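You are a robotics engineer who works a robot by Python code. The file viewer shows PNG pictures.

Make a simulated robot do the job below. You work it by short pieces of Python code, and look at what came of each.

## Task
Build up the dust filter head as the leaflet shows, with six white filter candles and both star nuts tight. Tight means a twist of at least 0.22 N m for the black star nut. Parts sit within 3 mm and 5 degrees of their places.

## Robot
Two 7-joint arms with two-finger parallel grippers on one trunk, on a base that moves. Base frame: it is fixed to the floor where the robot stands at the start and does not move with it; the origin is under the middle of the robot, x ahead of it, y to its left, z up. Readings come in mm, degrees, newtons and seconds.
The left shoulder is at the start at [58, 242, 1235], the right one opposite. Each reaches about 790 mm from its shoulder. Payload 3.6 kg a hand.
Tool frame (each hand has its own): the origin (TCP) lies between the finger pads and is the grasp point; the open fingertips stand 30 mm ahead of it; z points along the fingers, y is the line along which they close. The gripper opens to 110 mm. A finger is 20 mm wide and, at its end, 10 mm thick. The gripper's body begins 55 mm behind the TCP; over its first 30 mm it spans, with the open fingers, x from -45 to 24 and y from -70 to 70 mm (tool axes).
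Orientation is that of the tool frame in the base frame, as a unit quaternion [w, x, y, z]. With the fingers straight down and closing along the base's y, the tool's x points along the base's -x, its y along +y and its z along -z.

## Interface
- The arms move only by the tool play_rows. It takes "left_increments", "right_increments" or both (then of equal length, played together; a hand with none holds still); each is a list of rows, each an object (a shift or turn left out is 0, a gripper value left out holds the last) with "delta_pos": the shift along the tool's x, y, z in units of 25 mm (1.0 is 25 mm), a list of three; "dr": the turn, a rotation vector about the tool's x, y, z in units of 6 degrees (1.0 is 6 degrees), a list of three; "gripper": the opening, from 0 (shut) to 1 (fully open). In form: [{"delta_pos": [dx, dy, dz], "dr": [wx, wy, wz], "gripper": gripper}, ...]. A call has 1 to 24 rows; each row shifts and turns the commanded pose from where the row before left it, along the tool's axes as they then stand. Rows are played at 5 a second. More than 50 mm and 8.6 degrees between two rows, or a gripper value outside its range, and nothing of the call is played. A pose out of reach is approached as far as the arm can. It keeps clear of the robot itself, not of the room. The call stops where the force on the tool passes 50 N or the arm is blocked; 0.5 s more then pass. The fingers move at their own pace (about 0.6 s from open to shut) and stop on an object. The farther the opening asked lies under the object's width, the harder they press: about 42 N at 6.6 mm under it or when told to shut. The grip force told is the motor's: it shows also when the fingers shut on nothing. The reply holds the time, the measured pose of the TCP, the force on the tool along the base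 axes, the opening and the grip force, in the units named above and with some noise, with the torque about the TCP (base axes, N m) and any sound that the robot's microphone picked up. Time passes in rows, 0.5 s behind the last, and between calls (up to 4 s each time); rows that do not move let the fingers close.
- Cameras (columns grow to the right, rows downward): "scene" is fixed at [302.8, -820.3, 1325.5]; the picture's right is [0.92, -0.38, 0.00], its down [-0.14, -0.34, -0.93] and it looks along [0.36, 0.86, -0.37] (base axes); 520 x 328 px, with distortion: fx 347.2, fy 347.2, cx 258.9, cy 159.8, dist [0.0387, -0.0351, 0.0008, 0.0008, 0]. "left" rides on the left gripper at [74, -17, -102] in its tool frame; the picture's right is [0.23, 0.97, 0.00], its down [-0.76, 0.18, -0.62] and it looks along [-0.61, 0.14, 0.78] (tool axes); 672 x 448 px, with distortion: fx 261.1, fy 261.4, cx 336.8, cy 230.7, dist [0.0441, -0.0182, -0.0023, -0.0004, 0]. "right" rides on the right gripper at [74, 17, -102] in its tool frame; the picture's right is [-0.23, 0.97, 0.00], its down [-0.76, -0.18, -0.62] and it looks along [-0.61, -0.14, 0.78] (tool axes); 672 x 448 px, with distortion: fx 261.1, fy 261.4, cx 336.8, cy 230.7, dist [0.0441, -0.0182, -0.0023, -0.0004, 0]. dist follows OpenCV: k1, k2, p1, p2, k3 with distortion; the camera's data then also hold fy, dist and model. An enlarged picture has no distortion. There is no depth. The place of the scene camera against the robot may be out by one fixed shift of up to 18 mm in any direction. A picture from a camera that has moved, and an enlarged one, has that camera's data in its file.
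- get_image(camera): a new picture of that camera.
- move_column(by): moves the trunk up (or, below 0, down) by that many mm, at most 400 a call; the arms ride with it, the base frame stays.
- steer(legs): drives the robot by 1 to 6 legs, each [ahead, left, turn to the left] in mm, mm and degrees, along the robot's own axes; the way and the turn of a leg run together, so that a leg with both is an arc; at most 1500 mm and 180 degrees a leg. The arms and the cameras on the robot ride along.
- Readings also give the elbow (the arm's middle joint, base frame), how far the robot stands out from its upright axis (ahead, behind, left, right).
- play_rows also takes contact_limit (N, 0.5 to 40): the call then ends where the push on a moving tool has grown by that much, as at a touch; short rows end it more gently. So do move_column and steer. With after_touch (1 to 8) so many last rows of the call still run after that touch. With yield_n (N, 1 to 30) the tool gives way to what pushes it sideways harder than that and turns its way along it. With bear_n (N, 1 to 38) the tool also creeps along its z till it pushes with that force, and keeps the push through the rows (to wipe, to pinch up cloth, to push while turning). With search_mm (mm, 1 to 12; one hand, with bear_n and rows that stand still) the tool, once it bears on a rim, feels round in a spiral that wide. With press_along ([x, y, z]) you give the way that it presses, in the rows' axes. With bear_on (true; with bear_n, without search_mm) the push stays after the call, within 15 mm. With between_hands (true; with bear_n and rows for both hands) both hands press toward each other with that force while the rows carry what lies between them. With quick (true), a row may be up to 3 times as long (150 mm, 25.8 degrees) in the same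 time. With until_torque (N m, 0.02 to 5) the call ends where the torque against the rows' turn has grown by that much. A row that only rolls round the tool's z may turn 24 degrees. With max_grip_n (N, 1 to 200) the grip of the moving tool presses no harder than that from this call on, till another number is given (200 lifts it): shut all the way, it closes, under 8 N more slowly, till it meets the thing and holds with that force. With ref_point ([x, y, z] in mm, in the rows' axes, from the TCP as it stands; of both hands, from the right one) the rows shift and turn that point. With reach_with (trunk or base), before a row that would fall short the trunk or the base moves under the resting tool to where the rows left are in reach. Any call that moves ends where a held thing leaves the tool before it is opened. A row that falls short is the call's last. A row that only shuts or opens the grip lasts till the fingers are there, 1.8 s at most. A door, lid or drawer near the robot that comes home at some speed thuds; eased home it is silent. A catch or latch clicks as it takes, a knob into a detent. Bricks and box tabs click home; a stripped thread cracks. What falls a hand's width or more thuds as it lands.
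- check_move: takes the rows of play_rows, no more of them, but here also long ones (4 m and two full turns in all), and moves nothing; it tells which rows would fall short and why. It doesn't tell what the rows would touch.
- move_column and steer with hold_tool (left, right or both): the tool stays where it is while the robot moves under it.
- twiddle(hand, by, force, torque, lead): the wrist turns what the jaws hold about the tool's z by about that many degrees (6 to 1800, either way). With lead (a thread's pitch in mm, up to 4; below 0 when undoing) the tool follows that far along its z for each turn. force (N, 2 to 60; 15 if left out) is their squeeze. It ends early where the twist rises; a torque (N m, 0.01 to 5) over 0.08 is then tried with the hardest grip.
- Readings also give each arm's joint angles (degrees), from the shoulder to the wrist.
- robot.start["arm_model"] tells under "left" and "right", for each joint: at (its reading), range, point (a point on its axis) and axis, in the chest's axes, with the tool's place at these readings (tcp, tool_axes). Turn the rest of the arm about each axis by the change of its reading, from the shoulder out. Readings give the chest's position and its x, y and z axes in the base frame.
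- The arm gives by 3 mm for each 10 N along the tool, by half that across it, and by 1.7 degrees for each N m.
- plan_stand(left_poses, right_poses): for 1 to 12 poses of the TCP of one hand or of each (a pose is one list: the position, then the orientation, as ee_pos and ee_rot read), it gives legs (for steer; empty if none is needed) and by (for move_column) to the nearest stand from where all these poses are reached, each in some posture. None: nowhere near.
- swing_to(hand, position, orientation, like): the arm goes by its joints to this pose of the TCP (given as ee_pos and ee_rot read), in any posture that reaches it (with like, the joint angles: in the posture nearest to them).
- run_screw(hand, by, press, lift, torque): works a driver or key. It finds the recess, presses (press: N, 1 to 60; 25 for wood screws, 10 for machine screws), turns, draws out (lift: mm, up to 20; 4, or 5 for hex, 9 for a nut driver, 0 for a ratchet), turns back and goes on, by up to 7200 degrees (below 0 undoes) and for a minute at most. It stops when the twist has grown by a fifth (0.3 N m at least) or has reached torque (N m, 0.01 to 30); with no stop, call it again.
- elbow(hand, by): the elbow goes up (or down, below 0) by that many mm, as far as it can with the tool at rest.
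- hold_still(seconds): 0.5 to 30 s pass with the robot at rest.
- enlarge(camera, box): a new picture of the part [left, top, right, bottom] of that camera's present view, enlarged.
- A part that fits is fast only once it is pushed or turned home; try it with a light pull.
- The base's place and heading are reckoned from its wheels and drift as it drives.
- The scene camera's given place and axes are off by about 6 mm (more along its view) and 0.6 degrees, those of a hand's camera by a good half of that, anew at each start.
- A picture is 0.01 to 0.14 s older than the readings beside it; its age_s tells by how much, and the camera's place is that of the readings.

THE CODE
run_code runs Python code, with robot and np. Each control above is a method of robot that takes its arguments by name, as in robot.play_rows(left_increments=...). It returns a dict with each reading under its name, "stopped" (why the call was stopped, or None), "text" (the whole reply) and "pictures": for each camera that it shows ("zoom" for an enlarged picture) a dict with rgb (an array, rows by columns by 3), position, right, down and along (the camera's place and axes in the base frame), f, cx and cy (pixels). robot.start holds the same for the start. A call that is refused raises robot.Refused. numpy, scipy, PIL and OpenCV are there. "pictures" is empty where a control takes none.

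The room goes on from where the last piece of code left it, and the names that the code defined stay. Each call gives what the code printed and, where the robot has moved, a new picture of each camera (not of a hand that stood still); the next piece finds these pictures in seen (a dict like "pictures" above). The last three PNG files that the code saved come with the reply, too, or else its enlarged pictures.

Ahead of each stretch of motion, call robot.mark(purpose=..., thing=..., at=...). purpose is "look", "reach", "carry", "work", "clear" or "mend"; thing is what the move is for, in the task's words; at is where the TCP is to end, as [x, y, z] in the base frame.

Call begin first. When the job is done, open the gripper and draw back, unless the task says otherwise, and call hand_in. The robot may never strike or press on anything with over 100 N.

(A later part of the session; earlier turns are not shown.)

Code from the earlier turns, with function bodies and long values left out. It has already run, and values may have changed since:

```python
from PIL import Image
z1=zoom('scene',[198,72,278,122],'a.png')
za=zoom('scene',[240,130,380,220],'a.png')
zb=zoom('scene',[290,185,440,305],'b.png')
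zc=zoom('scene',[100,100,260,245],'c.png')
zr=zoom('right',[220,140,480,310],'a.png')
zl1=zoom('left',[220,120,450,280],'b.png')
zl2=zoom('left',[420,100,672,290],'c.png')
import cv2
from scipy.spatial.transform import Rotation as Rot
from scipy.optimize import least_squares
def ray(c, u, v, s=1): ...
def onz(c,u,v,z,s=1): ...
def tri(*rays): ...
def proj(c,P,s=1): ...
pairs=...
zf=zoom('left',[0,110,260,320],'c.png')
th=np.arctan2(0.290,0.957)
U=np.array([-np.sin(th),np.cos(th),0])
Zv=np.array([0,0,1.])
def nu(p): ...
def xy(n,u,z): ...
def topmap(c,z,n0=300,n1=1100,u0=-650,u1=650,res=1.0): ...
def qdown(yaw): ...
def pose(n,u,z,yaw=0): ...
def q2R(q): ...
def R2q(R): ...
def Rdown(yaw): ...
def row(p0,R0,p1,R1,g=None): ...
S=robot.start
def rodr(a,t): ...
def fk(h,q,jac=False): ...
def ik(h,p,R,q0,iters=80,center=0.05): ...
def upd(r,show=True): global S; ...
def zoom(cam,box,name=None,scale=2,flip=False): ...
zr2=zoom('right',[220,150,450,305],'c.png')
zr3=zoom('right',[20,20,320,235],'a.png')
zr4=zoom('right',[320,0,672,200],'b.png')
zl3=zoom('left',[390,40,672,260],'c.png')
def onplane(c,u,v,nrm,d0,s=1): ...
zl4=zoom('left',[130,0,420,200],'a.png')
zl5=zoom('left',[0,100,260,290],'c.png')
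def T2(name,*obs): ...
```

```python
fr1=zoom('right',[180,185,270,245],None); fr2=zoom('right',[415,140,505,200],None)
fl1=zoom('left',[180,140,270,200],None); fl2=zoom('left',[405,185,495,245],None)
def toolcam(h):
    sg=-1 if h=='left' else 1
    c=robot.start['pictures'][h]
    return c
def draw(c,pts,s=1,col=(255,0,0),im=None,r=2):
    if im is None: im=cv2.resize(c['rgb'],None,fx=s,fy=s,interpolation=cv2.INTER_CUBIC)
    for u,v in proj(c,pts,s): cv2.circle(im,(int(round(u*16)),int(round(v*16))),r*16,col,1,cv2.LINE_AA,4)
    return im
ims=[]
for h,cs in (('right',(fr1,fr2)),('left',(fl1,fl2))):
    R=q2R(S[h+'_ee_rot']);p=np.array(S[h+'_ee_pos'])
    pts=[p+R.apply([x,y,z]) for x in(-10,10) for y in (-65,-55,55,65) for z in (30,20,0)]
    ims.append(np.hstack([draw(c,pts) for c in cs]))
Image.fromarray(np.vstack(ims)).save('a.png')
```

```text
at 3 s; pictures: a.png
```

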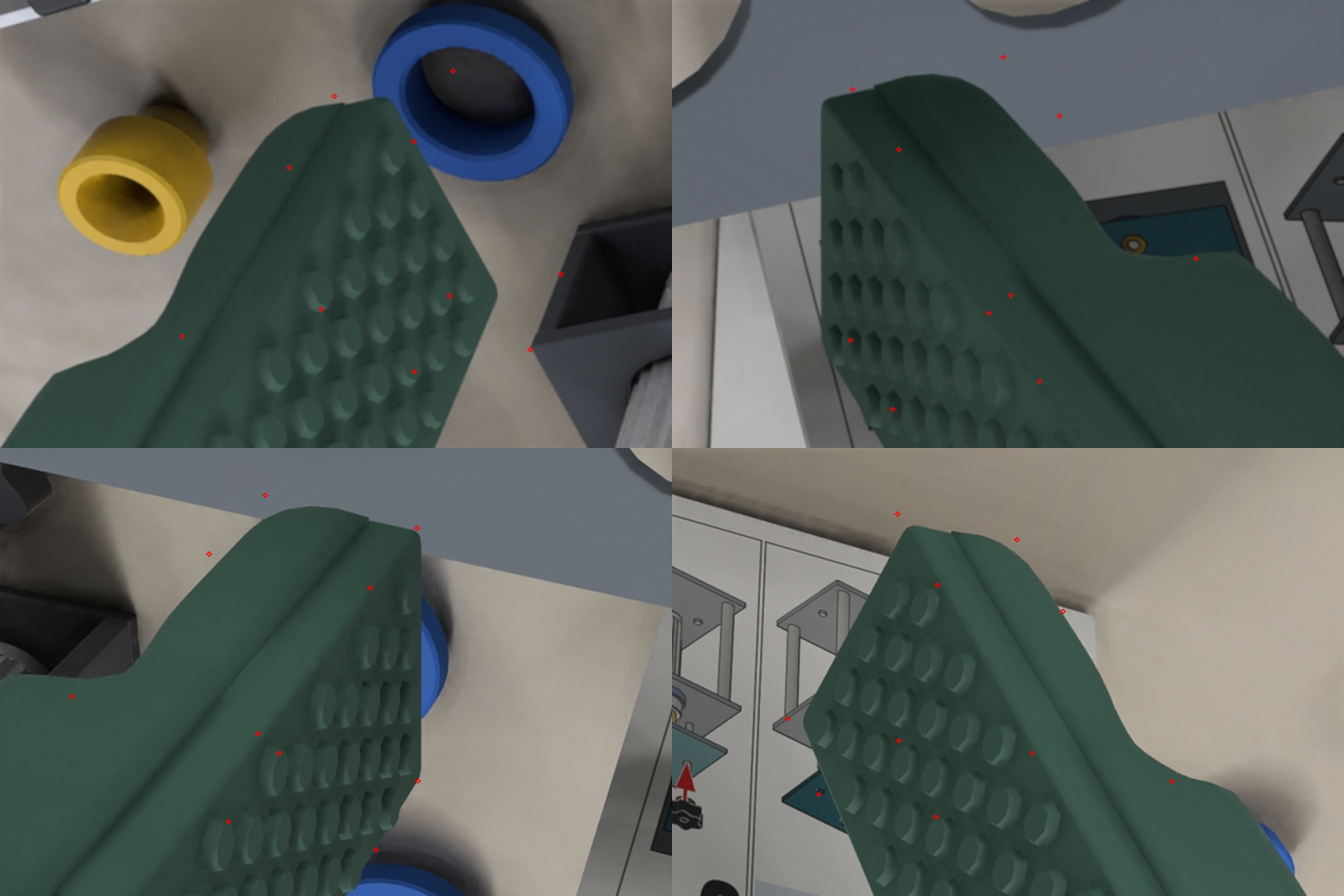

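```python
def camR(c):
    M=np.array([c['right'],c['down'],c['along']],float).T
    u_,_,vt=np.linalg.svd(M); return u_@vt
MNT={}
for h,sg in (('left',-1),('right',1)):
    al=np.array([-0.6058,-sg*0.14125,0.78295]); al/=np.linalg.norm(al)
    ri=np.array([-sg*0.2271,0.9739,0]); ri-=al*(ri@al); ri/=np.linalg.norm(ri)
    MNT[h]=(np.array([73.6,sg*17.1,-101.6]),np.array([ri,np.cross(al,ri),al]).T)
def toolof(c,h):
    t,M=MNT[h]; R=camR(c)@M.T
    return np.array(c['position'])-R@t,Rot.from_matrix(R)
CAL={k:np.zeros(6) for k in('left','right','scene')}
def cal(c,h,d=None,base=None):
    d=CAL[h] if d is None else d
    R=camR(c); p=np.array(c['position'],float)+R@d[:3]; R=R@Rot.from_rotvec(np.radians(d[3:])).as_matrix()
    if base is not None:
        B=Rot.from_euler('z',base[2],degrees=True).as_matrix(); p=B@p+np.array([base[0],base[1],0]); R=B@R
    o=dict(c); o.update(position=p,right=R[:,0],down=R[:,1],along=R[:,2]); return o
# observations: name -> list of (cam, kind, stand, u, v)
OB={}
def ob(name,*l): OB.setdefault(name,[]).extend(l)
sC=lambda c,u,v:(c,'scene',1,u,v,2); L0=lambda c,u,v:(c,'left',0,u,v,2); L1=lambda c,u,v:(c,'left',1,u,v,2); R0_=lambda c,u,v:(c,'right',0,u,v,2); R1=lambda c,u,v:(c,'right',1,u,v,2)
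ob('studR',L1(zl4,52,384),R1(zr4,178,533),L0(zl1,252,751))
ob('studL',L1(zl4,1129,643),R1(zr4,1275,276),L0(zl1,1161,718),sC(zc,501,40))
ob('cBR',L1(zl4,162,612),R1(zr4,132,696),L0(zl1,287,787),sC(zc,820,204))
ob('cBL',L1(zl4,1096,812),R1(zr4,1027,508),L0(zl1,1143,756))
ob('cFR',R1(zr4,20,162),L0(zl1,160,374),sC(zc,597,260),R0_(zr,1104,313))
ob('cFL',L1(zl4,1287,260),L0(zl1,1226,322),sC(zc,390,146))
for k,a,b,k2 in [('FR',(406,212),(320,264),'hole FR'),('FM',(691,289),(586,194),'hole FM'),('FL',(958,361),(873,118),'hole FL'),('BR',(418,527),(336,533),'hole BR'),('BM',(665,585),(564,481),'hole BM'),('BL',(899,640),(805,425),'hole BL')]:
    ob(k,L1(zl4,*a),R1(zr4,*b),sC(zc,*pairs[k2][0]),L0(zl1,*pairs[k2][1]))
ob('nut1',L1(zl5,861,201),R1(zr2,635,222),sC(za,272,383),R0_(zr,1055,597))
ob('kFR',L1(zl5,321,417),R1(zr2,274,666),sC(za,652,190))
ob('kFM',L1(zl5,535,458),R1(zr2,476,629),sC(za,520,141))
ob('kFL',R1(zr2,688,595),sC(za,401,100))
ob('kBR',L1(zl5,397,573),R1(zr2,357,798),sC(za,765,149))
ob('kBM',R1(zr2,538,767),sC(za,633,108))
ob('kBL',R1(zr2,732,737),sC(za,513,68))
ob('r2',L1(zl5,1156,504),R1(zr2,996,435))
ob('r1',R1(zr2,927,229),sC(za,182,304))
ob('r3',R1(zr2,145,275),sC(za,563,558),R0_(zr,702,694))
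ob('r5',L1(zl3,684,704),L0(zl2,816,603))
ob('rackTFR',L1(zl5,353,235),R1(zr2,192,466),sC(za,657,424))
ob('rackTFL',R1(zr2,766,356),sC(za,289,259))
ob('nut2',L1(zl5,18,311),sC(zb,756,166))
ob('y1',R1(zr3,1156,148),R0_(zr,860,246),sC(zc,678,457))
ob('y2',R1(zr3,798,137),R0_(zr,556,319),sC(zc,746,550),L0(zf,751,184))
ob('y3',R1(zr3,197,350),sC(zb,219,486),L0(zf,231,234))
ob('y4',R1(zr3,568,820),sC(zb,593,276))
ob('y5',R1(zr3,775,798),sC(zb,409,167))
ob('tab',R1(zr3,1037,427),R0_(zr,741,442))
ob('tabc',R1(zr3,1053,359),R0_(zr,752,390))
ob('tab2',sC(zb,435,443))
ob('hopBR',R1(zr3,551,740),sC(zb,445,237),R0_(zr,359,795))
ob('hopFR',R1(zr3,362,519),sC(zb,282,340),R0_(zr,216,674),L0(zf,349,373))
ob('hopBL',R1(zr3,983,620),sC(zb,75,61),R0_(zr,736,632))
ob('tabFRcorner',R1(zr3,53,210),L0(zf,152,120)); OB.pop('tabFRcorner'); OB.pop('tab2')
ob('pFR',L1(zl3,295,82),L0(zl2,221,213),sC(zc,378,280))
ob('pFL',L1(zl3,929,268),L0(zl2,969,174),sC(zc,249,189))
ob('pBL',L1(zl3,731,531),L0(zl2,816,447))
ob('phR',L1(zl3,272,262),L0(zl2,237,352))
ob('phL',L1(zl3,788,400),L0(zl2,842,322))
ob('phBR',L1(zl3,345,382),R1(zr4,1225,141),L0(zl2,340,426))
FING=[('right',fr1,(10,-55,30),(389,96)),('right',fr1,(-10,-55,30),(499,293)),('right',fr2,(10,55,30),(148,99)),('right',fr2,(-10,55,30),(150,345)),
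('left',fl1,(10,-55,30),(420,83)),('left',fl1,(-10,-55,30),(421,334)),('left',fl2,(10,55,30),(236,76)),('left',fl2,(-10,55,30),(130,274))]
def ba(verbose=True):
    names=list(OB)
    X0=[tri(*[ray(cal(c,h),u,v,s) for c,h,st,u,v,s in OB[k]])[0] for k in names]
    x0=np.r_[CAL['left'],CAL['right'],CAL['scene'],np.zeros(3),np.ravel(X0)]
    def res(x,det=False):
        d={'left':x[:6],'right':x[6:12],'scene':x[12:18]}; b=x[18:21]; X=x[21:].reshape(-1,3); out=[];cache={};info=[]
        for k,P in zip(names,X):
            for c,h,st,u,v,s in OB[k]:
                if id(c) not in cache: cache[id(c)]=cal(c,h,d[h],b if st==0 else None)
                e=(proj(cache[id(c)],P,s)[0]-[u,v])/(c['f']*s)/np.radians(0.07); out+=list(e); info.append((k,h,st,e))
        for h,c,P,uv in FING:
            p,R=toolof(c,h); e=(proj(cal(c,h,d[h]),p+R.apply(P))[0]-uv)/c['f']/np.radians(0.2); out+=list(e); info.append(('fing',h,P,e))
        for h,a,g in (('left',4,.4),('right',4,.4),('scene',12,.7)): out+=list(d[h][:3]/a)+list(d[h][3:]/g)
        out+=list(b/[5,5,.5])
        for k in ('cBR','cBL','cFR','cFL','FR','FM','FL','BR','BL'): out.append((X[names.index(k)][2]-X[names.index('BM')][2])/0.3)
        return info if det else np.array(out)
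    s=least_squares(res,x0,loss='soft_l1'); x=s.x
    CAL.update(left=x[:6],right=x[6:12],scene=x[12:18])
    PT=dict(zip(names,x[21:].reshape(-1,3)))
    if verbose:
        print({k:np.round(v,2) for k,v in CAL.items()},x[18:21],'cost',s.cost)
        for k,P in PT.items(): print(k,nu(P))
        for i in res(x,True):
            if np.abs(i[3]).max()>2 or i[0]=='fing': print(i)
    return PT,x[18:21]
np.set_printoptions(precision=2)
PT,B0=ba()
```

```text
{'left': array([-0.15, -0.19,  2.35, -0.11, -0.17, -0.21]), 'right': array([ 1.67, -2.59,  4.71, -0.4 ,  0.31,  0.51]), 'scene': array([  6.69,  11.14, -12.99,  -0.06,   0.46,   0.  ])} [-2.55 -1.6  -0.02] cost 28.99513001131359
studR [ 543.26 -121.15 1061.8 ]
studL [ 545.51  124.92 1061.32]
cBR [ 623.75 -144.81  993.96]
cBL [626.23 146.96 993.95]
cFR [ 462.94 -142.82  993.99]
cFL [465.53 148.27 993.89]
FR [504.67 -68.2  993.97]
FM [505.38   2.22 993.99]
FL [505.92  72.74 994.03]
BR [581.58 -68.97 993.95]
BM [582.12   1.63 993.97]
BL [582.54  72.09 993.95]
nut1 [ 688.38 -200.04  875.65]
kFR [ 754.6  -333.09  983.08]
kFM [ 755.13 -266.56  983.39]
kFL [ 756.36 -200.18  983.51]
kBR [ 821.57 -332.31  983.65]
kBM [ 821.53 -267.42  983.31]
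kBL [ 822.26 -201.2   983.68]
r2 [816.95 -93.61 862.68]
r1 [ 716.99 -107.18  871.  ]
r3 [ 671.19 -368.99  869.92]
r5 [687.44 538.79 864.63]
rackTFR [ 726.28 -366.99  908.58]
rackTFL [ 727.52 -166.33  909.56]
nut2 [ 814.66 -547.05  876.09]
y1 [ 472.89 -202.87  888.15]
y2 [ 442.9  -311.85  889.57]
y3 [ 449.41 -551.13  890.59]
y4 [ 656.68 -561.67  891.35]
y5 [ 669.41 -462.23  890.47]
tab [ 551.52 -286.74  858.3 ]
tabc [ 529.58 -270.42  858.4 ]
hopBR [ 610.25 -522.7   908.8 ]
hopFR [ 511.16 -525.65  908.42]
hopBL [ 603.19 -320.49  909.19]
pFR [466.6  204.49 872.21]
pFL [468.98 487.34 872.15]
pBL [589.59 486.82 873.18]
phR [527.1  222.35 872.6 ]
phL [529.1  469.31 872.4 ]
phBR [565.23 273.71 873.9 ]
('r3', 'scene', 1, array([-2.6 ,  2.35]))
('fing', 'right', (10, -55, 30), array([-0.59, -0.4 ]))
('fing', 'right', (-10, -55, 30), array([0.45, 0.88]))
('fing', 'right', (10, 55, 30), array([-0.03, -0.84]))
('fing', 'right', (-10, 55, 30), array([-0.16,  0.58]))
('fing', 'left', (10, -55, 30), array([ 0.45, -0.1 ]))
('fing', 'left', (-10, -55, 30), array([0.38, 0.24]))
('fing', 'left', (10, 55, 30), array([ 0.02, -0.59]))
('fing', 'left', (-10, 55, 30), array([-0.76,  0.44]))
at 3 s; pictures: none, as the robot has not moved
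```

```python
THD=np.degrees(th)
def Rt(yaw): return Rdown(THD+yaw)
LAST={}
def tool(h):
    c=robot.get_image(camera=h)['pictures'][h]; LAST[h]=c
    return toolof(c,h)
def yawof(R):
    x=R.apply([-1,0,0]); return (np.degrees(np.arctan2(x[1],x[0]))-THD+180)%360-180
YAW={'left':0.,'right':0.}
def dense(pts,rad):
    pts=[np.array(p,float) for p in pts]; out=[pts[0]]
    for i in range(1,len(pts)-1):
        a,b,c=pts[i-1],pts[i],pts[i+1]; la,lc=np.linalg.norm(b-a),np.linalg.norm(c-b)
        r_=rad[i-1] if hasattr(rad,'__len__') else rad
        ra=min(r_,la*(1 if i==1 else .5)); rc=min(r_,lc*(1 if i==len(pts)-2 else .5))
        s=b+(a-b)*ra/max(la,1e-9); e=b+(c-b)*rc/max(lc,1e-9)
        out+=list(np.linspace(out[-1],s,30)[1:])
        out+=[(1-t)**2*s+2*t*(1-t)*b+t*t*e for t in np.linspace(0,1,30)[1:]]
    out+=list(np.linspace(out[-1],pts[-1],30)[1:])
    return np.array(out)
def ease(n):
    w=np.minimum(1,np.minimum(np.arange(n)+0.6,np.arange(n)[::-1]+0.5)/2.2); return np.r_[0,np.cumsum(w)/w.sum()]
def plan(h,via,yaw=None,g=None,gspan=(0,1),yspan=(0,1),rad=50,v=44,n=None,start=None,tilt=None):
    """via: points in (n,u,z); yaw: unwrapped, against the table; g: opening in mm"""
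    p0,R0=tool(h) if start is None else start
    y0=yawof(R0); y0+=360*np.round((YAW[h]-y0)/360)
    y1=y0 if yaw is None else yaw
    D=dense([p0]+[xy(*p) for p in via],rad); sl=np.r_[0,np.cumsum(np.linalg.norm(np.diff(D,axis=0),axis=1))]; L=sl[-1]
    E0=Rt(y0).inv()*R0; E1=Rot.identity() if tilt is None else Rot.from_rotvec(np.radians(tilt))
    def at(f):
        p=np.array([np.interp(f*L,sl,D[:,k]) for k in range(3)])
        a=np.clip((f-yspan[0])/(yspan[1]-yspan[0]),0,1)
        return p,Rt(y0+(y1-y0)*a)*E0*Rot.from_rotvec((E0.inv()*E1).as_rotvec()*a)
    ff=np.linspace(0,1,401); dd=np.maximum(L/400/v,np.where((ff[1:]>yspan[0])&(ff[:-1]<yspan[1]),np.hypot(abs(y1-y0),np.degrees((E0.inv()*E1).magnitude()))/(yspan[1]-yspan[0])/400/8.3,0))+1e-9
    cum=np.r_[0,np.cumsum(dd)]
    if n is None:
        n=1
        while np.diff(ease(n)).max()*cum[-1]>1: n+=1
    fs=np.interp(ease(n)*cum[-1],cum,ff); poses=[at(f) for f in fs]; rows=[]
    g0=S[h+'_grip_width']
    for i in range(n):
        gg=None
        if g is not None and fs[i+1]>gspan[0]: gg=g/110
        rows.append(row(*poses[i],*poses[i+1],gg))
    return dict(h=h,rows=rows,poses=poses,yaw=y1,end=poses[-1][0],args=(h,via,yaw,g,gspan,yspan,rad,v),start=(p0,R0),tilt=tilt)
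def sync(*pl):
    n=max(len(p['rows']) for p in pl)
    return [plan(*p['args'],n=n,start=p['start'],tilt=p['tilt']) for p in pl]
def check(*pl):
    n=len(pl[0]['rows'])
    r=robot.check_move(**{p['h']+'_increments':p['rows'][:24] for p in pl}); print(n,'rows:',r['text']); return r['text'].startswith('every')
def status(r,hs):
    for h in hs:
        p,R=tool(h); tl=np.degrees((Rt(yawof(R)).inv()*R).as_rotvec())
        print(f"{h}: tcp {nu(p)} (read {nu(np.array(r[h+'_ee_pos']))}) yaw {yawof(R):.2f} tilt {tl[:2]} F {r[h+'_contact_force']} M {r[h+'_moment']} w {r[h+'_grip_width']} gf {r[h+'_gripper_force']} q {r[h+'_joint angles']} elbow {nu(np.array(r[h+'_elbow'])).round(0)}")
    known=('clock','left_','right_','trunk travel','robot x','stands out','chest ')
    print('t',r['clock'],'stopped:',r['stopped'],'chest',nu(np.array(r['chest position'])),[l for l in r['text'].split('\n') if not l.startswith(known)])
def play(*pl,**kw):
    n=len(pl[0]['rows']); k=int(np.ceil(n/24)); cuts=np.linspace(0,n,k+1).round().astype(int)
    for a,b in zip(cuts[:-1],cuts[1:]):
        r=upd(robot.play_rows(**{p['h']+'_increments':p['rows'][a:b] for p in pl},**kw),False)
        if r['stopped']: break
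    for p in pl: YAW[p['h']]=p['yaw']
    status(r,[p['h'] for p in pl]); return r
def mark(purpose,thing,p): robot.mark(purpose=purpose,thing=thing,at=[float(round(a,1)) for a in p])
pl,pr=sync(plan('left',[(675,525,1130)],yaw=70,g=70),plan('right',[(750,-455,1130)],yaw=-35,g=70))
check(pl,pr)
for h in ('left','right'):
    c=robot.get_image(camera=h)['pictures'][h]; p,R=toolof(c,h); cc=cal(c,h)
    for nm,(u,v),x in ([('rail',(120,318),24),('rail',(545,255),24),('house',(85,402),30),('house',(600,345),30)] if h=='right' else []):
        o,d=ray(cc,u,v); o=R.inv().apply(o-p); d=R.inv().apply(d); print(nm,o+d*(x-o[0])/d[0], o+d*(-55-o[2])/d[2])
```

```text
14 rows: every row is in reach
rail [ 24.   -52.4  -54.65] [ 24.41 -51.8  -55.  ]
rail [ 24.    52.53 -56.37] [ 22.34  53.7  -55.  ]
house [ 30.   -37.78 -77.83] [ -22.35 -107.38  -55.  ]
house [ 30.    45.48 -78.15] [-24.    79.87 -55.  ]
at 3 s; pictures: scene
```

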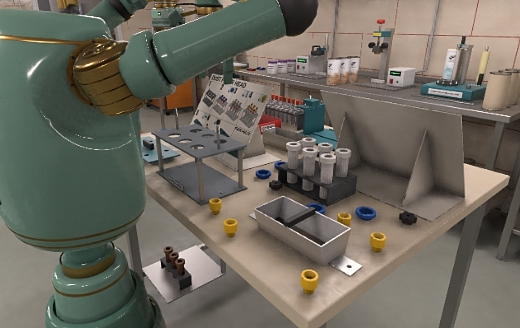

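```python
mark('reach','blue rings',pr['end'])
r=play(pl,pr)
P2=r['pictures']
def look(h,P,half=45,name=None,s=2):
    """enlarge round a point given in (n,u,z)"""
    c=robot.get_image(camera=h)['pictures'][h]; cc=cal(c,h); W=xy(*P)
    u,v=proj(cc,W)[0]; d=(W-cc['position'])@cc['along']; w=max(38,c['f']*half/d*1.1)
    H,Wd=c['rgb'].shape[:2]
    z=zoom(h,[max(0,u-1.5*w),max(0,v-w),min(Wd,u+1.5*w),min(H,v+w)],name,s); z['h']=h
    return z
```

```text
left: tcp [ 674.03  525.14 1130.47] (read [ 674.17  524.11 1131.5 ]) yaw 69.91 tilt [-0.28  0.01] F [-0.1, 0.2, 0.2] M [0.0, 0.0, -0.02] w 70.1 gf 0.0 q [116.5, 67.2, -103.6, 64.7, -127.1, 121.7, -154.6] elbow [ 393.  480. 1282.]
right: tcp [ 749.74 -455.29 1128.38] (read [ 748.54 -455.25 1129.1 ]) yaw -34.87 tilt [-0.11  0.07] F [0.0, 0.2, -0.4] M [0.01, -0.01, -0.02] w 69.9 gf 0.0 q [112.6, 48.8, -103.1, 63.5, -118.5, 115.8, -170.2] elbow [ 462. -495. 1290.]
t 6.9 stopped: None chest [ 226.55  -35.11 1236.9 ] ["left joints allow a turn about the tool's z of: [20.0, -340.0]", "right joints allow a turn about the tool's z of: [360.0, 0.0]"]
at 7 s; pictures: scene, right, left
```

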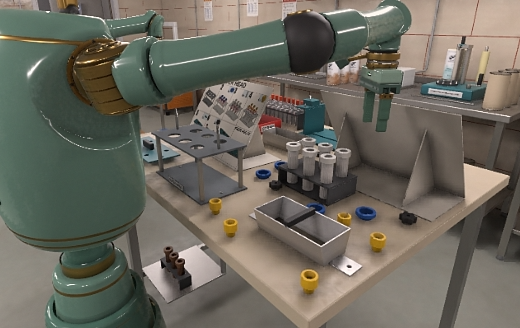

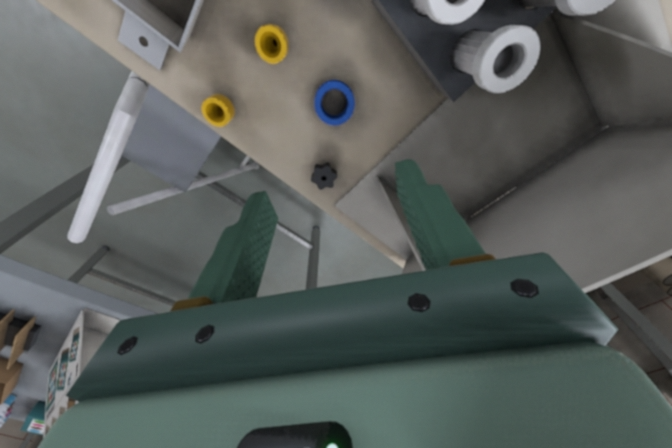

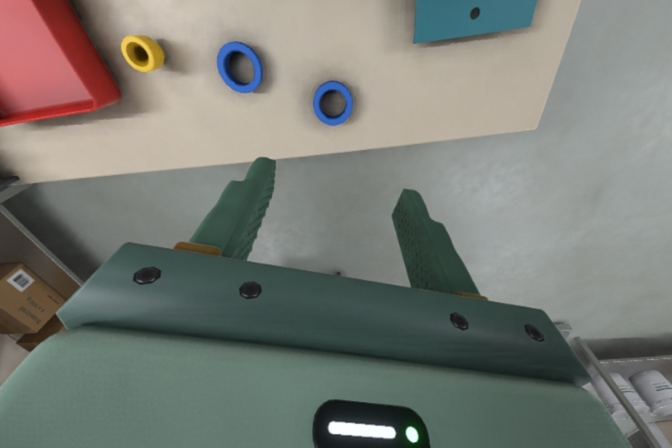

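```python
zl6=zoom('left',[100,0,560,200],'a.png')
zr5=zoom('right',[120,0,560,220],'b.png')
zs2=zoom('scene',[330,20,440,140],'c.png')
```

```text
at 7 s; pictures: a.png, b.png, c.png
```

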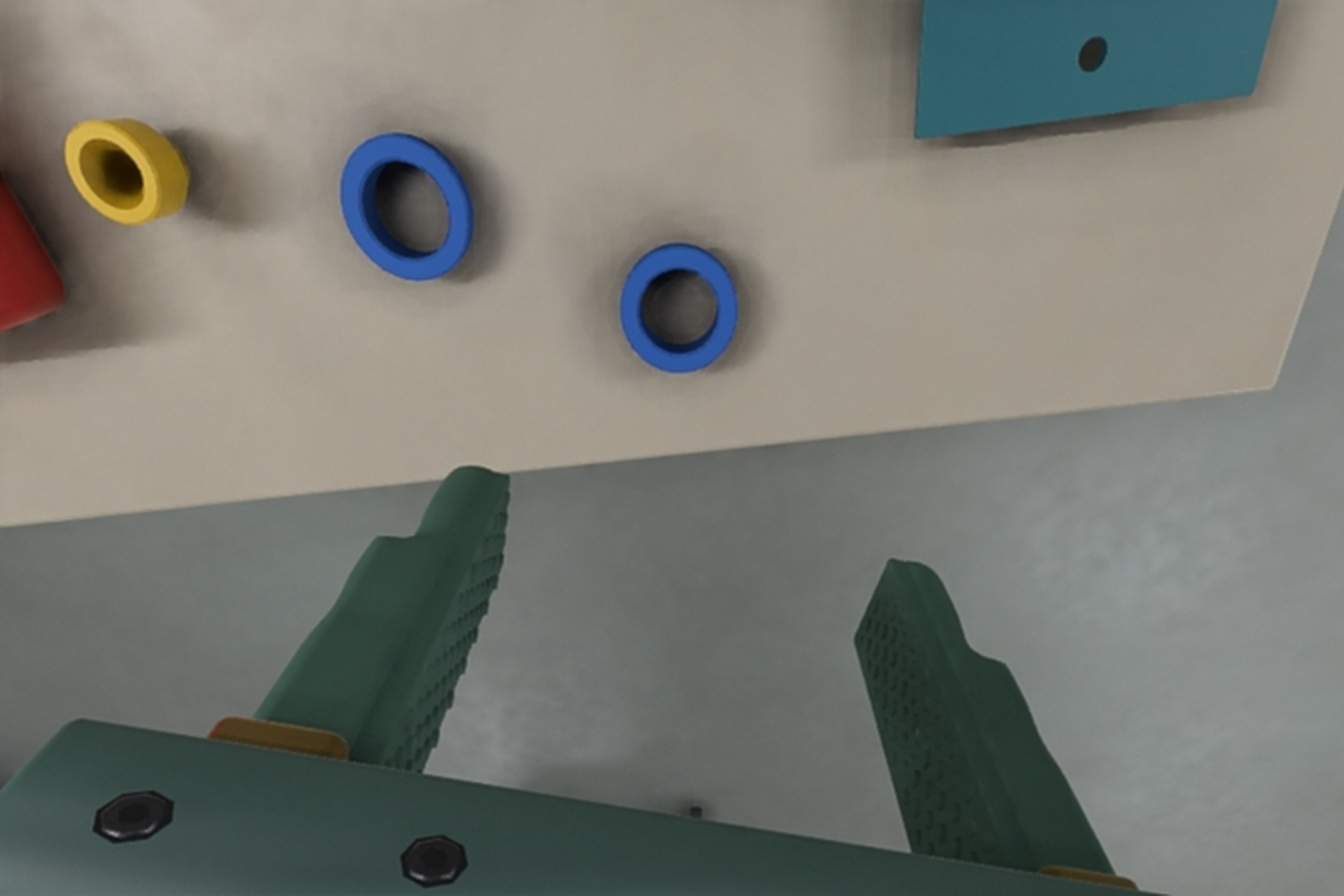

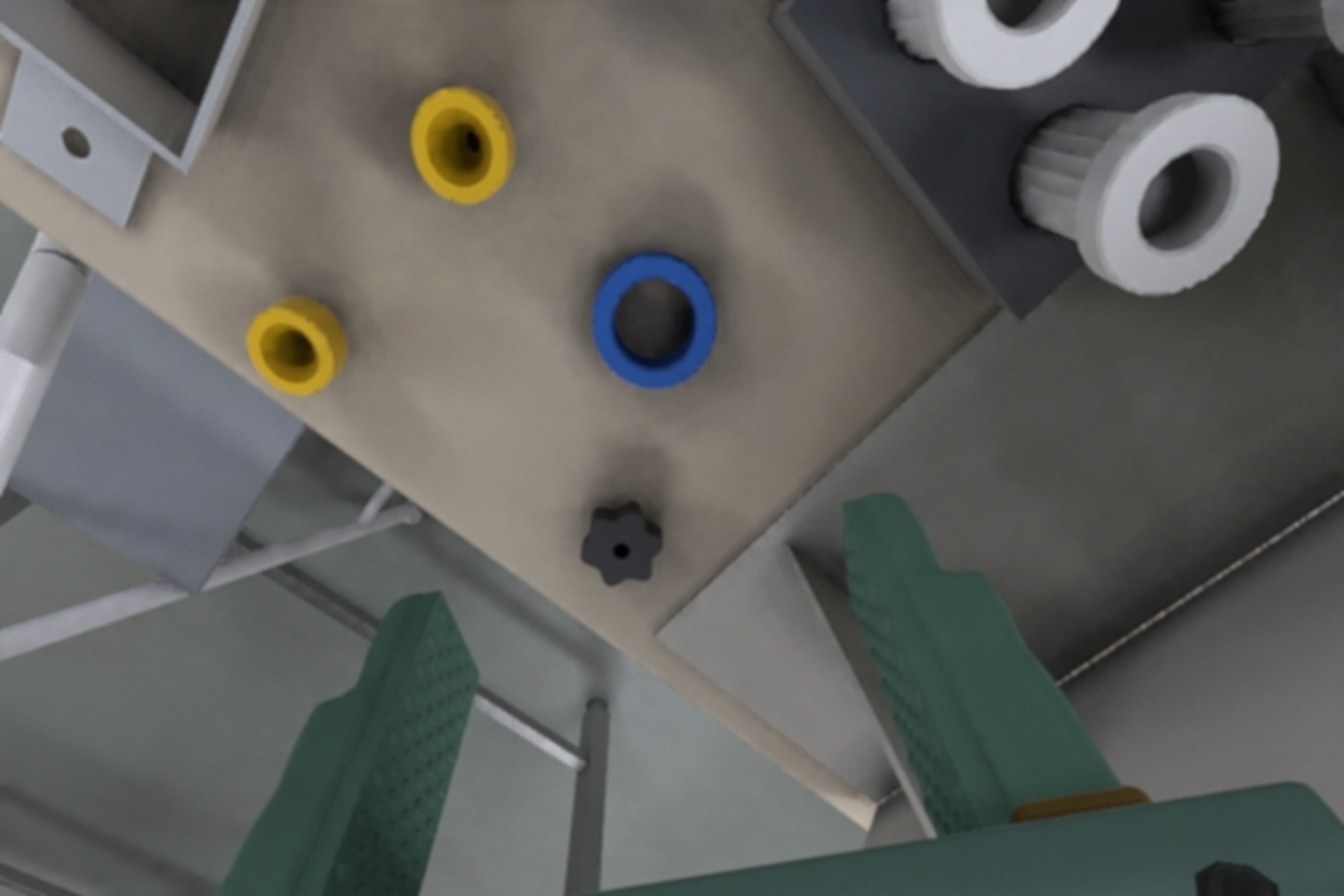

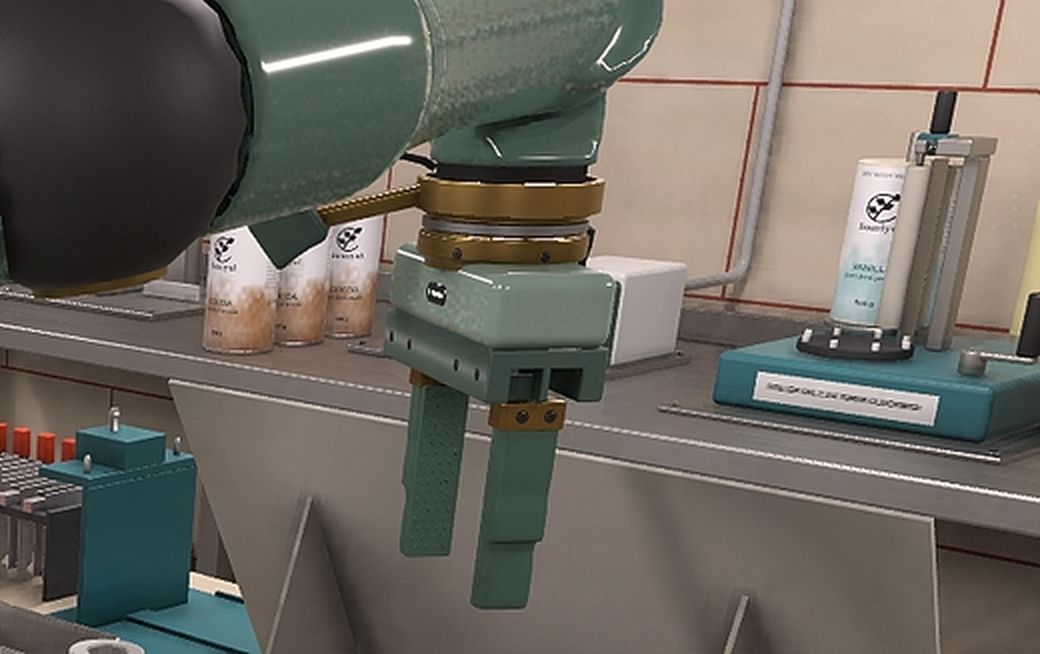

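```python
ob('r5',L1(zl6,679,310)); ob('r6',L1(zl6,405,206),L0(zl2,628,755))
ob('pBL',L1(zl6,916,139)); ob('pFL',L1(zl6,1253,94)); ob('phL',L1(zl6,1093,54))
ob('y5',R1(zr5,459,149)); ob('y4',R1(zr5,292,350)); ob('nut2',R1(zr5,621,551)); ob('r4',R1(zr5,655,322),sC(za,925,582)); ob('kBR',R1(zr5,1187,197)); ob('hopBR',R1(zr5,186,174)); ob('tab2',R1(zr5,76,143),sC(zb,435,443))
ob('rackTBR',R1(zr5,1021,319),sC(za,866,336)); ob('rackTFR',R1(zr5,786,14))
ob('tableFL',L1(zl6,1274,387),L1(zl3,1249,176))
OB['r3']=[o for o in OB['r3'] if o[1]!='scene']
FING+= [('right',zr5,(10,-35,30),(441,590)),('right',zr5,(-10,-35,30),(480,676)),('right',zr5,(10,35,30),(843,504)),('left',zl6,(10,-35,30),(510,474)),('left',zl6,(10,35,30),(890,558)),('left',zl6,(-10,35,30),(853,638))]
PT,B0=ba()
print('y6',nu(onz(cal(zl6,'left'),112,173,PT['y1'][2],2)))
```

```text
{'left': array([-2.04, -0.63,  1.28, -0.01,  0.02, -0.21]), 'right': array([ 0.65, -2.78,  4.43, -0.3 ,  0.53,  0.51]), 'scene': array([ 8.  , 12.4 , -4.6 ,  0.16,  0.23,  0.06])} [-0.64 -1.38 -0.04] cost 2705.3336734453746
studR [ 541.69 -121.08 1063.84]
studL [ 543.38  123.13 1064.07]
cBR [ 621.2  -144.02  996.89]
cBL [623.44 145.52 996.97]
cFR [ 461.89 -142.53  996.92]
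cFL [463.96 146.44 996.93]
FR [503.13 -68.43 996.92]
FM [503.71   1.45 996.98]
FL [504.13  71.5  997.06]
BR [579.37 -68.99 996.91]
BM [579.82   1.02 996.95]
BL [580.16  70.99 996.97]
nut1 [ 685.17 -198.31  879.41]
kFR [ 751.24 -330.28  985.35]
kFM [ 751.64 -264.35  985.83]
kFL [ 752.6  -198.63  986.22]
kBR [ 817.85 -328.9   986.36]
kBM [ 817.2  -265.03  985.83]
kBL [ 817.73 -199.45  986.44]
r2 [812.4  -92.53 866.51]
r1 [ 713.23 -106.27  875.23]
r3 [ 668.66 -365.89  872.53]
r5 [681.05 531.   873.03]
rackTFR [ 722.99 -363.93  911.3 ]
rackTFL [ 723.87 -164.93  913.15]
nut2 [ 809.49 -541.74  878.5 ]
y1 [ 471.83 -201.73  891.63]
y2 [ 442.34 -309.93  892.67]
y3 [ 449.28 -547.14  893.06]
y4 [ 655.61 -555.19  892.73]
y5 [ 667.96 -458.6   892.55]
tab [ 549.89 -284.55  861.86]
tabc [ 528.1  -268.43  862.01]
hopBR [ 608.7  -518.81  911.1 ]
hopFR [ 510.44 -521.72  910.71]
hopBL [ 601.23 -318.05  912.13]
pFR [464.54 202.18 877.37]
pFL [466.29 482.72 878.01]
pBL [586.07 482.07 878.8 ]
phR [524.42 219.95 877.82]
phL [525.87 464.47 878.4 ]
phBR [562.2  270.98 878.98]
r6 [783.06 480.69 873.04]
r4 [ 755.46 -457.89  875.23]
tab2 [ 560.53 -555.57  860.46]
rackTBR [ 846.7 -364.   911.1]
tableFL [408.5  600.76 857.08]
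('rackTFR', 'left', 1, array([ 0.05, -2.01]))
('nut2', 'left', 1, array([-0.28, -2.76]))
('y2', 'left', 0, array([-0.23,  2.14]))
('y4', 'right', 1, array([ 4.02, -0.47]))
('fing', 'right', (10, -55, 30), array([0.41, 0.52]))
('fing', 'right', (-10, -55, 30), array([1.27, 1.75]))
('fing', 'right', (10, 55, 30), array([0.68, 0.45]))
('fing', 'right', (-10, 55, 30), array([0.41, 1.66]))
('fing', 'left', (10, -55, 30), array([4.28, 1.94]))
('fing', 'left', (-10, -55, 30), array([3.78, 1.9 ]))
('fing', 'left', (10, 55, 30), array([1.73, 1.06]))
('fing', 'left', (-10, 55, 30), array([0.91, 1.77]))
('fing', 'right', (10, -35, 30), array([-153.99, -207.15]))
('fing', 'right', (-10, -35, 30), array([-167.06, -236.47]))
('fing', 'right', (10, 35, 30), array([-297.05, -177.31]))
('fing', 'left', (10, -35, 30), array([-182.74, -171.85]))
('fing', 'left', (10, 35, 30), array([-325.26, -203.84]))
('fing', 'left', (-10, 35, 30), array([-312.  , -231.79]))
y6 [879.44 456.44 891.63]
at 7 s; pictures: none, as the robot has not moved
```

```python
FING=FING[:8]+[(h,c,P,((u+.5)/2-.5,(v+.5)/2-.5)) for h,c,P,(u,v) in FING[8:]]
PT,B0=ba()
print('y6',nu(onz(cal(zl6,'left'),112,173,PT['y1'][2],2)))
```

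```text
{'left': array([-1.03,  0.42,  1.83,  0.12,  0.04, -0.25]), 'right': array([ 1.15, -2.24,  4.83, -0.21,  0.55,  0.48]), 'scene': array([ 9.12, 13.4 , -4.94,  0.18,  0.17,  0.07])} [-0.98 -1.45 -0.06] cost 46.08009056729398
studR [ 542.41 -120.54 1063.04]
studL [ 543.85  124.31 1063.4 ]
cBR [ 621.89 -143.38  996.04]
cBL [623.9  146.72 996.13]
cFR [ 462.29 -142.06  996.09]
cFL [464.14 147.6  996.12]
FR [503.56 -67.75 996.1 ]
FM [504.09   2.31 996.15]
FL [504.45  72.53 996.25]
BR [579.94 -68.23 996.06]
BM [580.34   1.93 996.12]
BL [580.62  72.04 996.13]
nut1 [ 685.78 -197.78  878.32]
kFR [ 752.27 -329.89  984.4 ]
kFM [ 752.62 -263.82  984.85]
kFL [ 753.39 -198.03  985.32]
kBR [ 818.91 -328.4   985.35]
kBM [ 818.09 -264.47  984.84]
kBL [ 818.56 -198.81  985.5 ]
r2 [813.18 -91.66 865.15]
r1 [ 713.76 -105.52  874.27]
r3 [ 669.57 -365.81  870.93]
r5 [680.18 531.52 872.82]
rackTFR [ 723.61 -363.58  910.32]
rackTFL [ 724.51 -164.28  912.18]
nut2 [ 810.39 -541.72  877.39]
y1 [ 472.11 -201.33  890.69]
y2 [ 442.65 -309.75  891.64]
y3 [ 449.74 -547.42  892.04]
y4 [ 656.14 -555.37  891.81]
y5 [ 668.48 -458.52  891.54]
tab [ 550.36 -284.27  860.63]
tabc [ 528.51 -268.12  860.84]
hopBR [ 609.16 -518.88  910.17]
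hopFR [ 511.01 -521.89  909.62]
hopBL [ 601.87 -317.82  910.97]
pFR [464.37 203.22 876.79]
pFL [465.68 482.96 878.47]
pBL [585.27 482.45 878.98]
phR [524.28 221.04 877.17]
phL [525.15 464.78 878.78]
phBR [562.16 272.16 878.3 ]
r6 [782.41 481.32 872.48]
r4 [ 756.16 -457.77  874.15]
tab2 [ 560.8  -555.79  859.54]
rackTBR [ 847.7  -363.57  909.98]
tableFL [407.97 600.74 857.68]
('rackTFR', 'left', 1, array([ 0.08, -2.49]))
('nut2', 'left', 1, array([-0.29, -3.14]))
('y2', 'left', 0, array([-0.31,  2.11]))
('y4', 'right', 1, array([ 3.31, -0.55]))
('fing', 'right', (10, -55, 30), array([-1.02, -0.25]))
('fing', 'right', (-10, -55, 30), array([-0.03,  1.16]))
('fing', 'right', (10, 55, 30), array([-0.25, -0.45]))
('fing', 'right', (-10, 55, 30), array([-0.46,  0.96]))
('fing', 'left', (10, -55, 30), array([ 1.76, -0.05]))
('fing', 'left', (-10, -55, 30), array([1.41, 0.23]))
('fing', 'left', (10, 55, 30), array([ 0.12, -0.34]))
('fing', 'left', (-10, 55, 30), array([-0.65,  0.6 ]))
('fing', 'right', (10, -35, 30), array([-0.1 , -0.32]))
('fing', 'right', (-10, -35, 30), array([0.66, 0.77]))
('fing', 'right', (10, 35, 30), array([-1.5 , -0.81]))
('fing', 'left', (10, -35, 30), array([2.23, 0.37]))
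('fing', 'left', (10, 35, 30), array([-0.29, -0.42]))
('fing', 'left', (-10, 35, 30), array([-0.53,  1.22]))
y6 [879.31 457.15 890.69]
at 7 s; pictures: none, as the robot has not moved
```

```python
mark('reach','blue rings',xy(750,-455,1029))
r=upd(robot.move_column(by=-100),False); status(r,['left','right']); print(r['chest axes'],r['stands out'])
zl7=zoom('left',[0,0,672,300],'a.png')
zr6=zoom('right',[60,0,600,300],'b.png')
```

```text
left: tcp [ 673.98  524.78 1032.91] (read [ 673.61  524.7  1032.7 ]) yaw 70.07 tilt [-0.25 -0.03] F [0.1, -0.7, 0.0] M [0.0, -0.03, 0.01] w 70.1 gf 0.1 q [118.9, 74.0, -96.4, 74.0, -133.5, 127.2, -155.0] elbow [ 393.  499. 1167.]
right: tcp [ 746.87 -455.11 1030.71] (read [ 746.46 -454.2  1030.  ]) yaw -34.94 tilt [-0.03 -0.17] F [-0.2, 0.6, 0.5] M [-0.01, 0.01, 0.0] w 69.9 gf 0.0 q [122.7, 55.1, -107.5, 75.5, -116.0, 114.0, -164.2] elbow [ 465. -517. 1198.]
t 8.8 stopped: None chest [ 258.47  -34.96 1135.9 ] []
[[0.9406, 0.2774, -0.1957], [-0.2829, 0.9592, 0.0], [0.1877, 0.0554, 0.9807]] [614.0, 328.0, 622.0, 550.0]
at 9 s; pictures: scene, right, left, a.png, b.png
```

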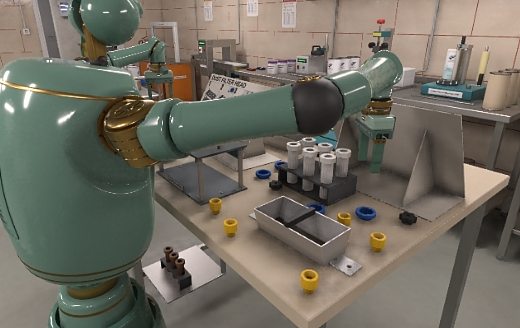

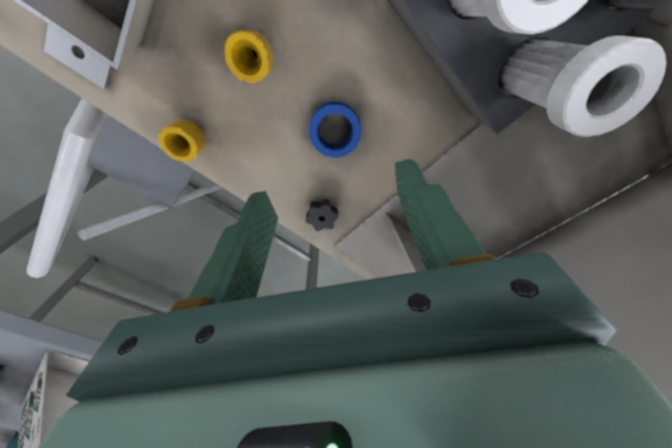

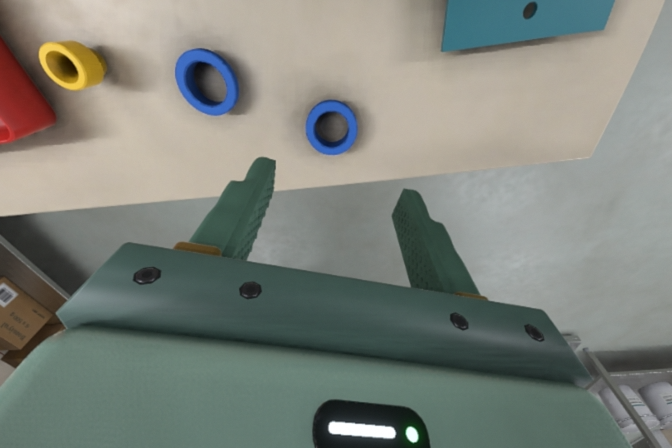

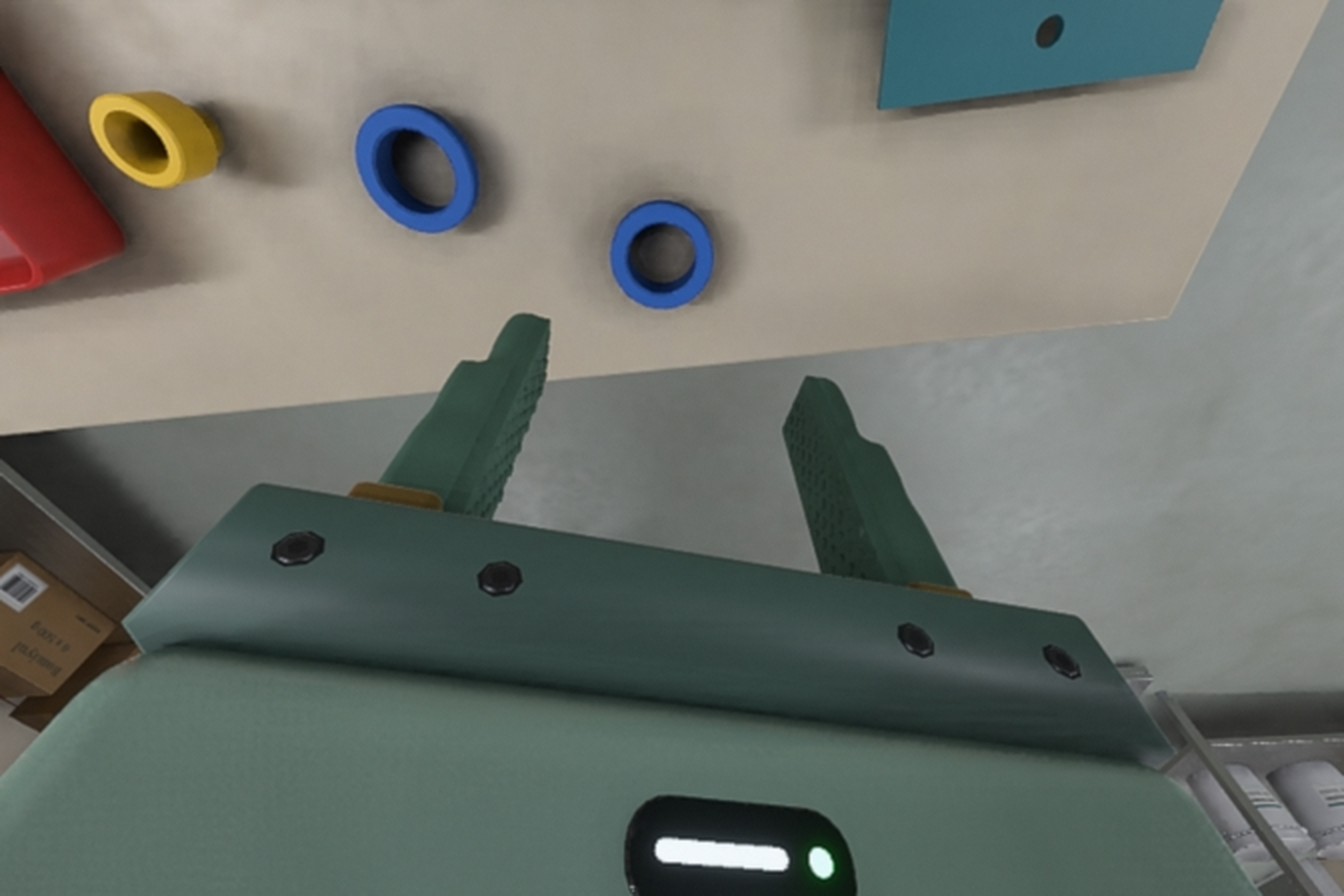

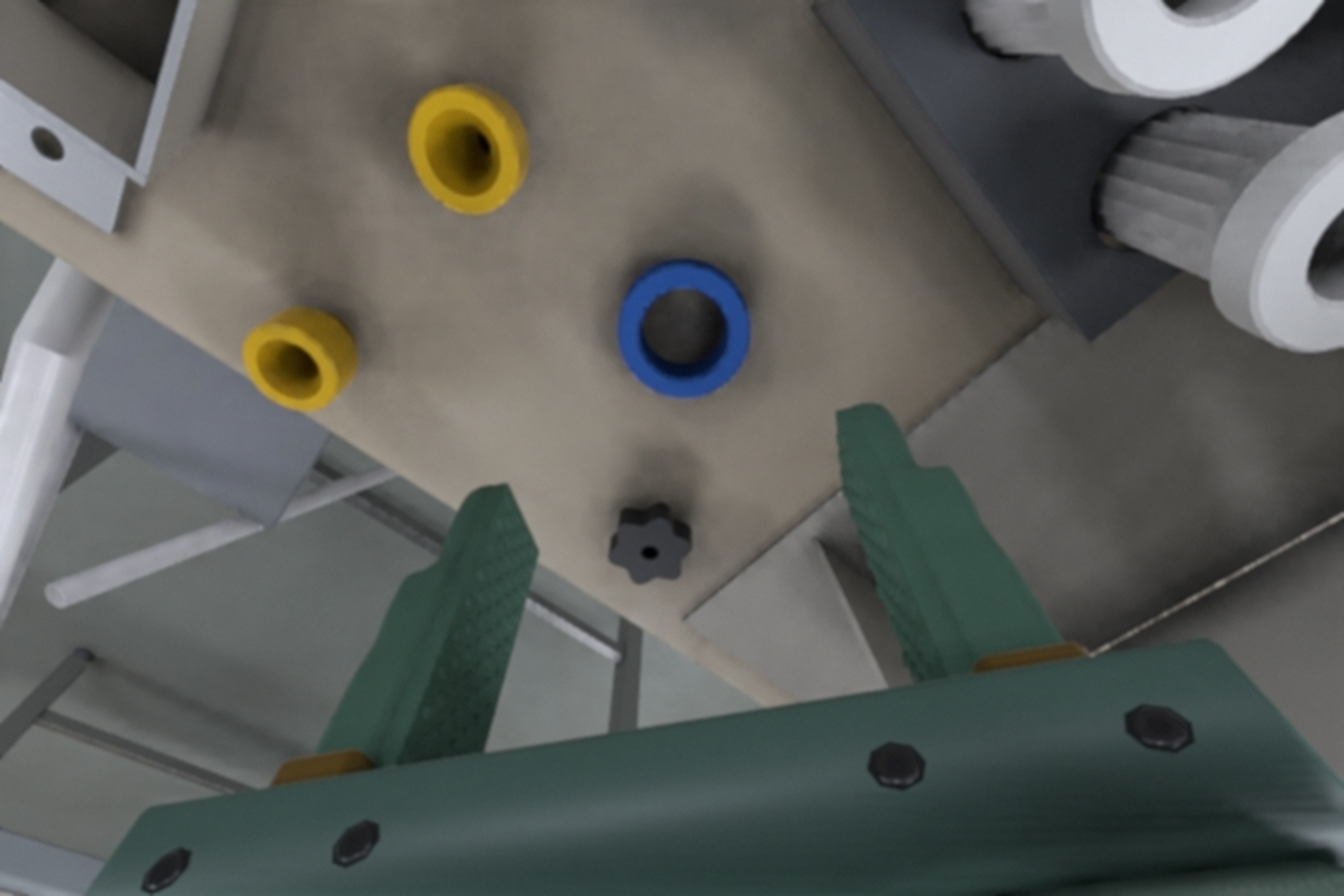

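```python
def side(P,half=35,s=0.1,c=None,h='scene'):
    """picture resampled on the upright plane through the part's axis that faces the camera"""
    W=xy(*P); c0=cal(robot.start['pictures']['scene'],'scene'); u,v=proj(c0,W)[0]
    c=cal(zoom('scene',[u-30,v-20,u+30,v+20]) if c is None else c,h)
    d=W-c['position']; e=np.array([d[1],-d[0],0]); e/=np.linalg.norm(e)
    a=np.arange(-half,half,s); aa,zz=np.meshgrid(a,-a)
    Pw=W+aa[...,None]*e+zz[...,None]*Zv
    uv=proj(c,Pw.reshape(-1,3)).reshape(*aa.shape,2).astype(np.float32)
    im=cv2.remap(c['rgb'],uv[...,0],uv[...,1],cv2.INTER_CUBIC)
    for k in range(-30,31,5):
        x=int((k+half)/s); cv2.line(im,(x,0),(x,8 if k%10 else 16),(255,0,0),1); cv2.line(im,(0,x),(8 if k%10 else 16,x),(255,0,0),1)
    print(P,'elevation',np.degrees(np.arctan2(-d[2],np.hypot(*d[:2]))).round(1))
    return im
ims=[side(nu(PT[k])+[0,0,dz]) for k,dz in (('r1',0),('y3',-10),('nut2',0),('kFR',-10))]
Image.fromarray(np.vstack([np.hstack(ims[:2]),np.hstack(ims[2:])])).save('a.png')
```

```text
[ 713.76 -105.52  874.27] elevation 23.3
[ 449.74 -547.42  882.04] elevation 39.7
[ 810.39 -541.72  877.39] elevation 27.7
[ 752.27 -329.89  974.4 ] elevation 20.9
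at 9 s; pictures: a.png
```

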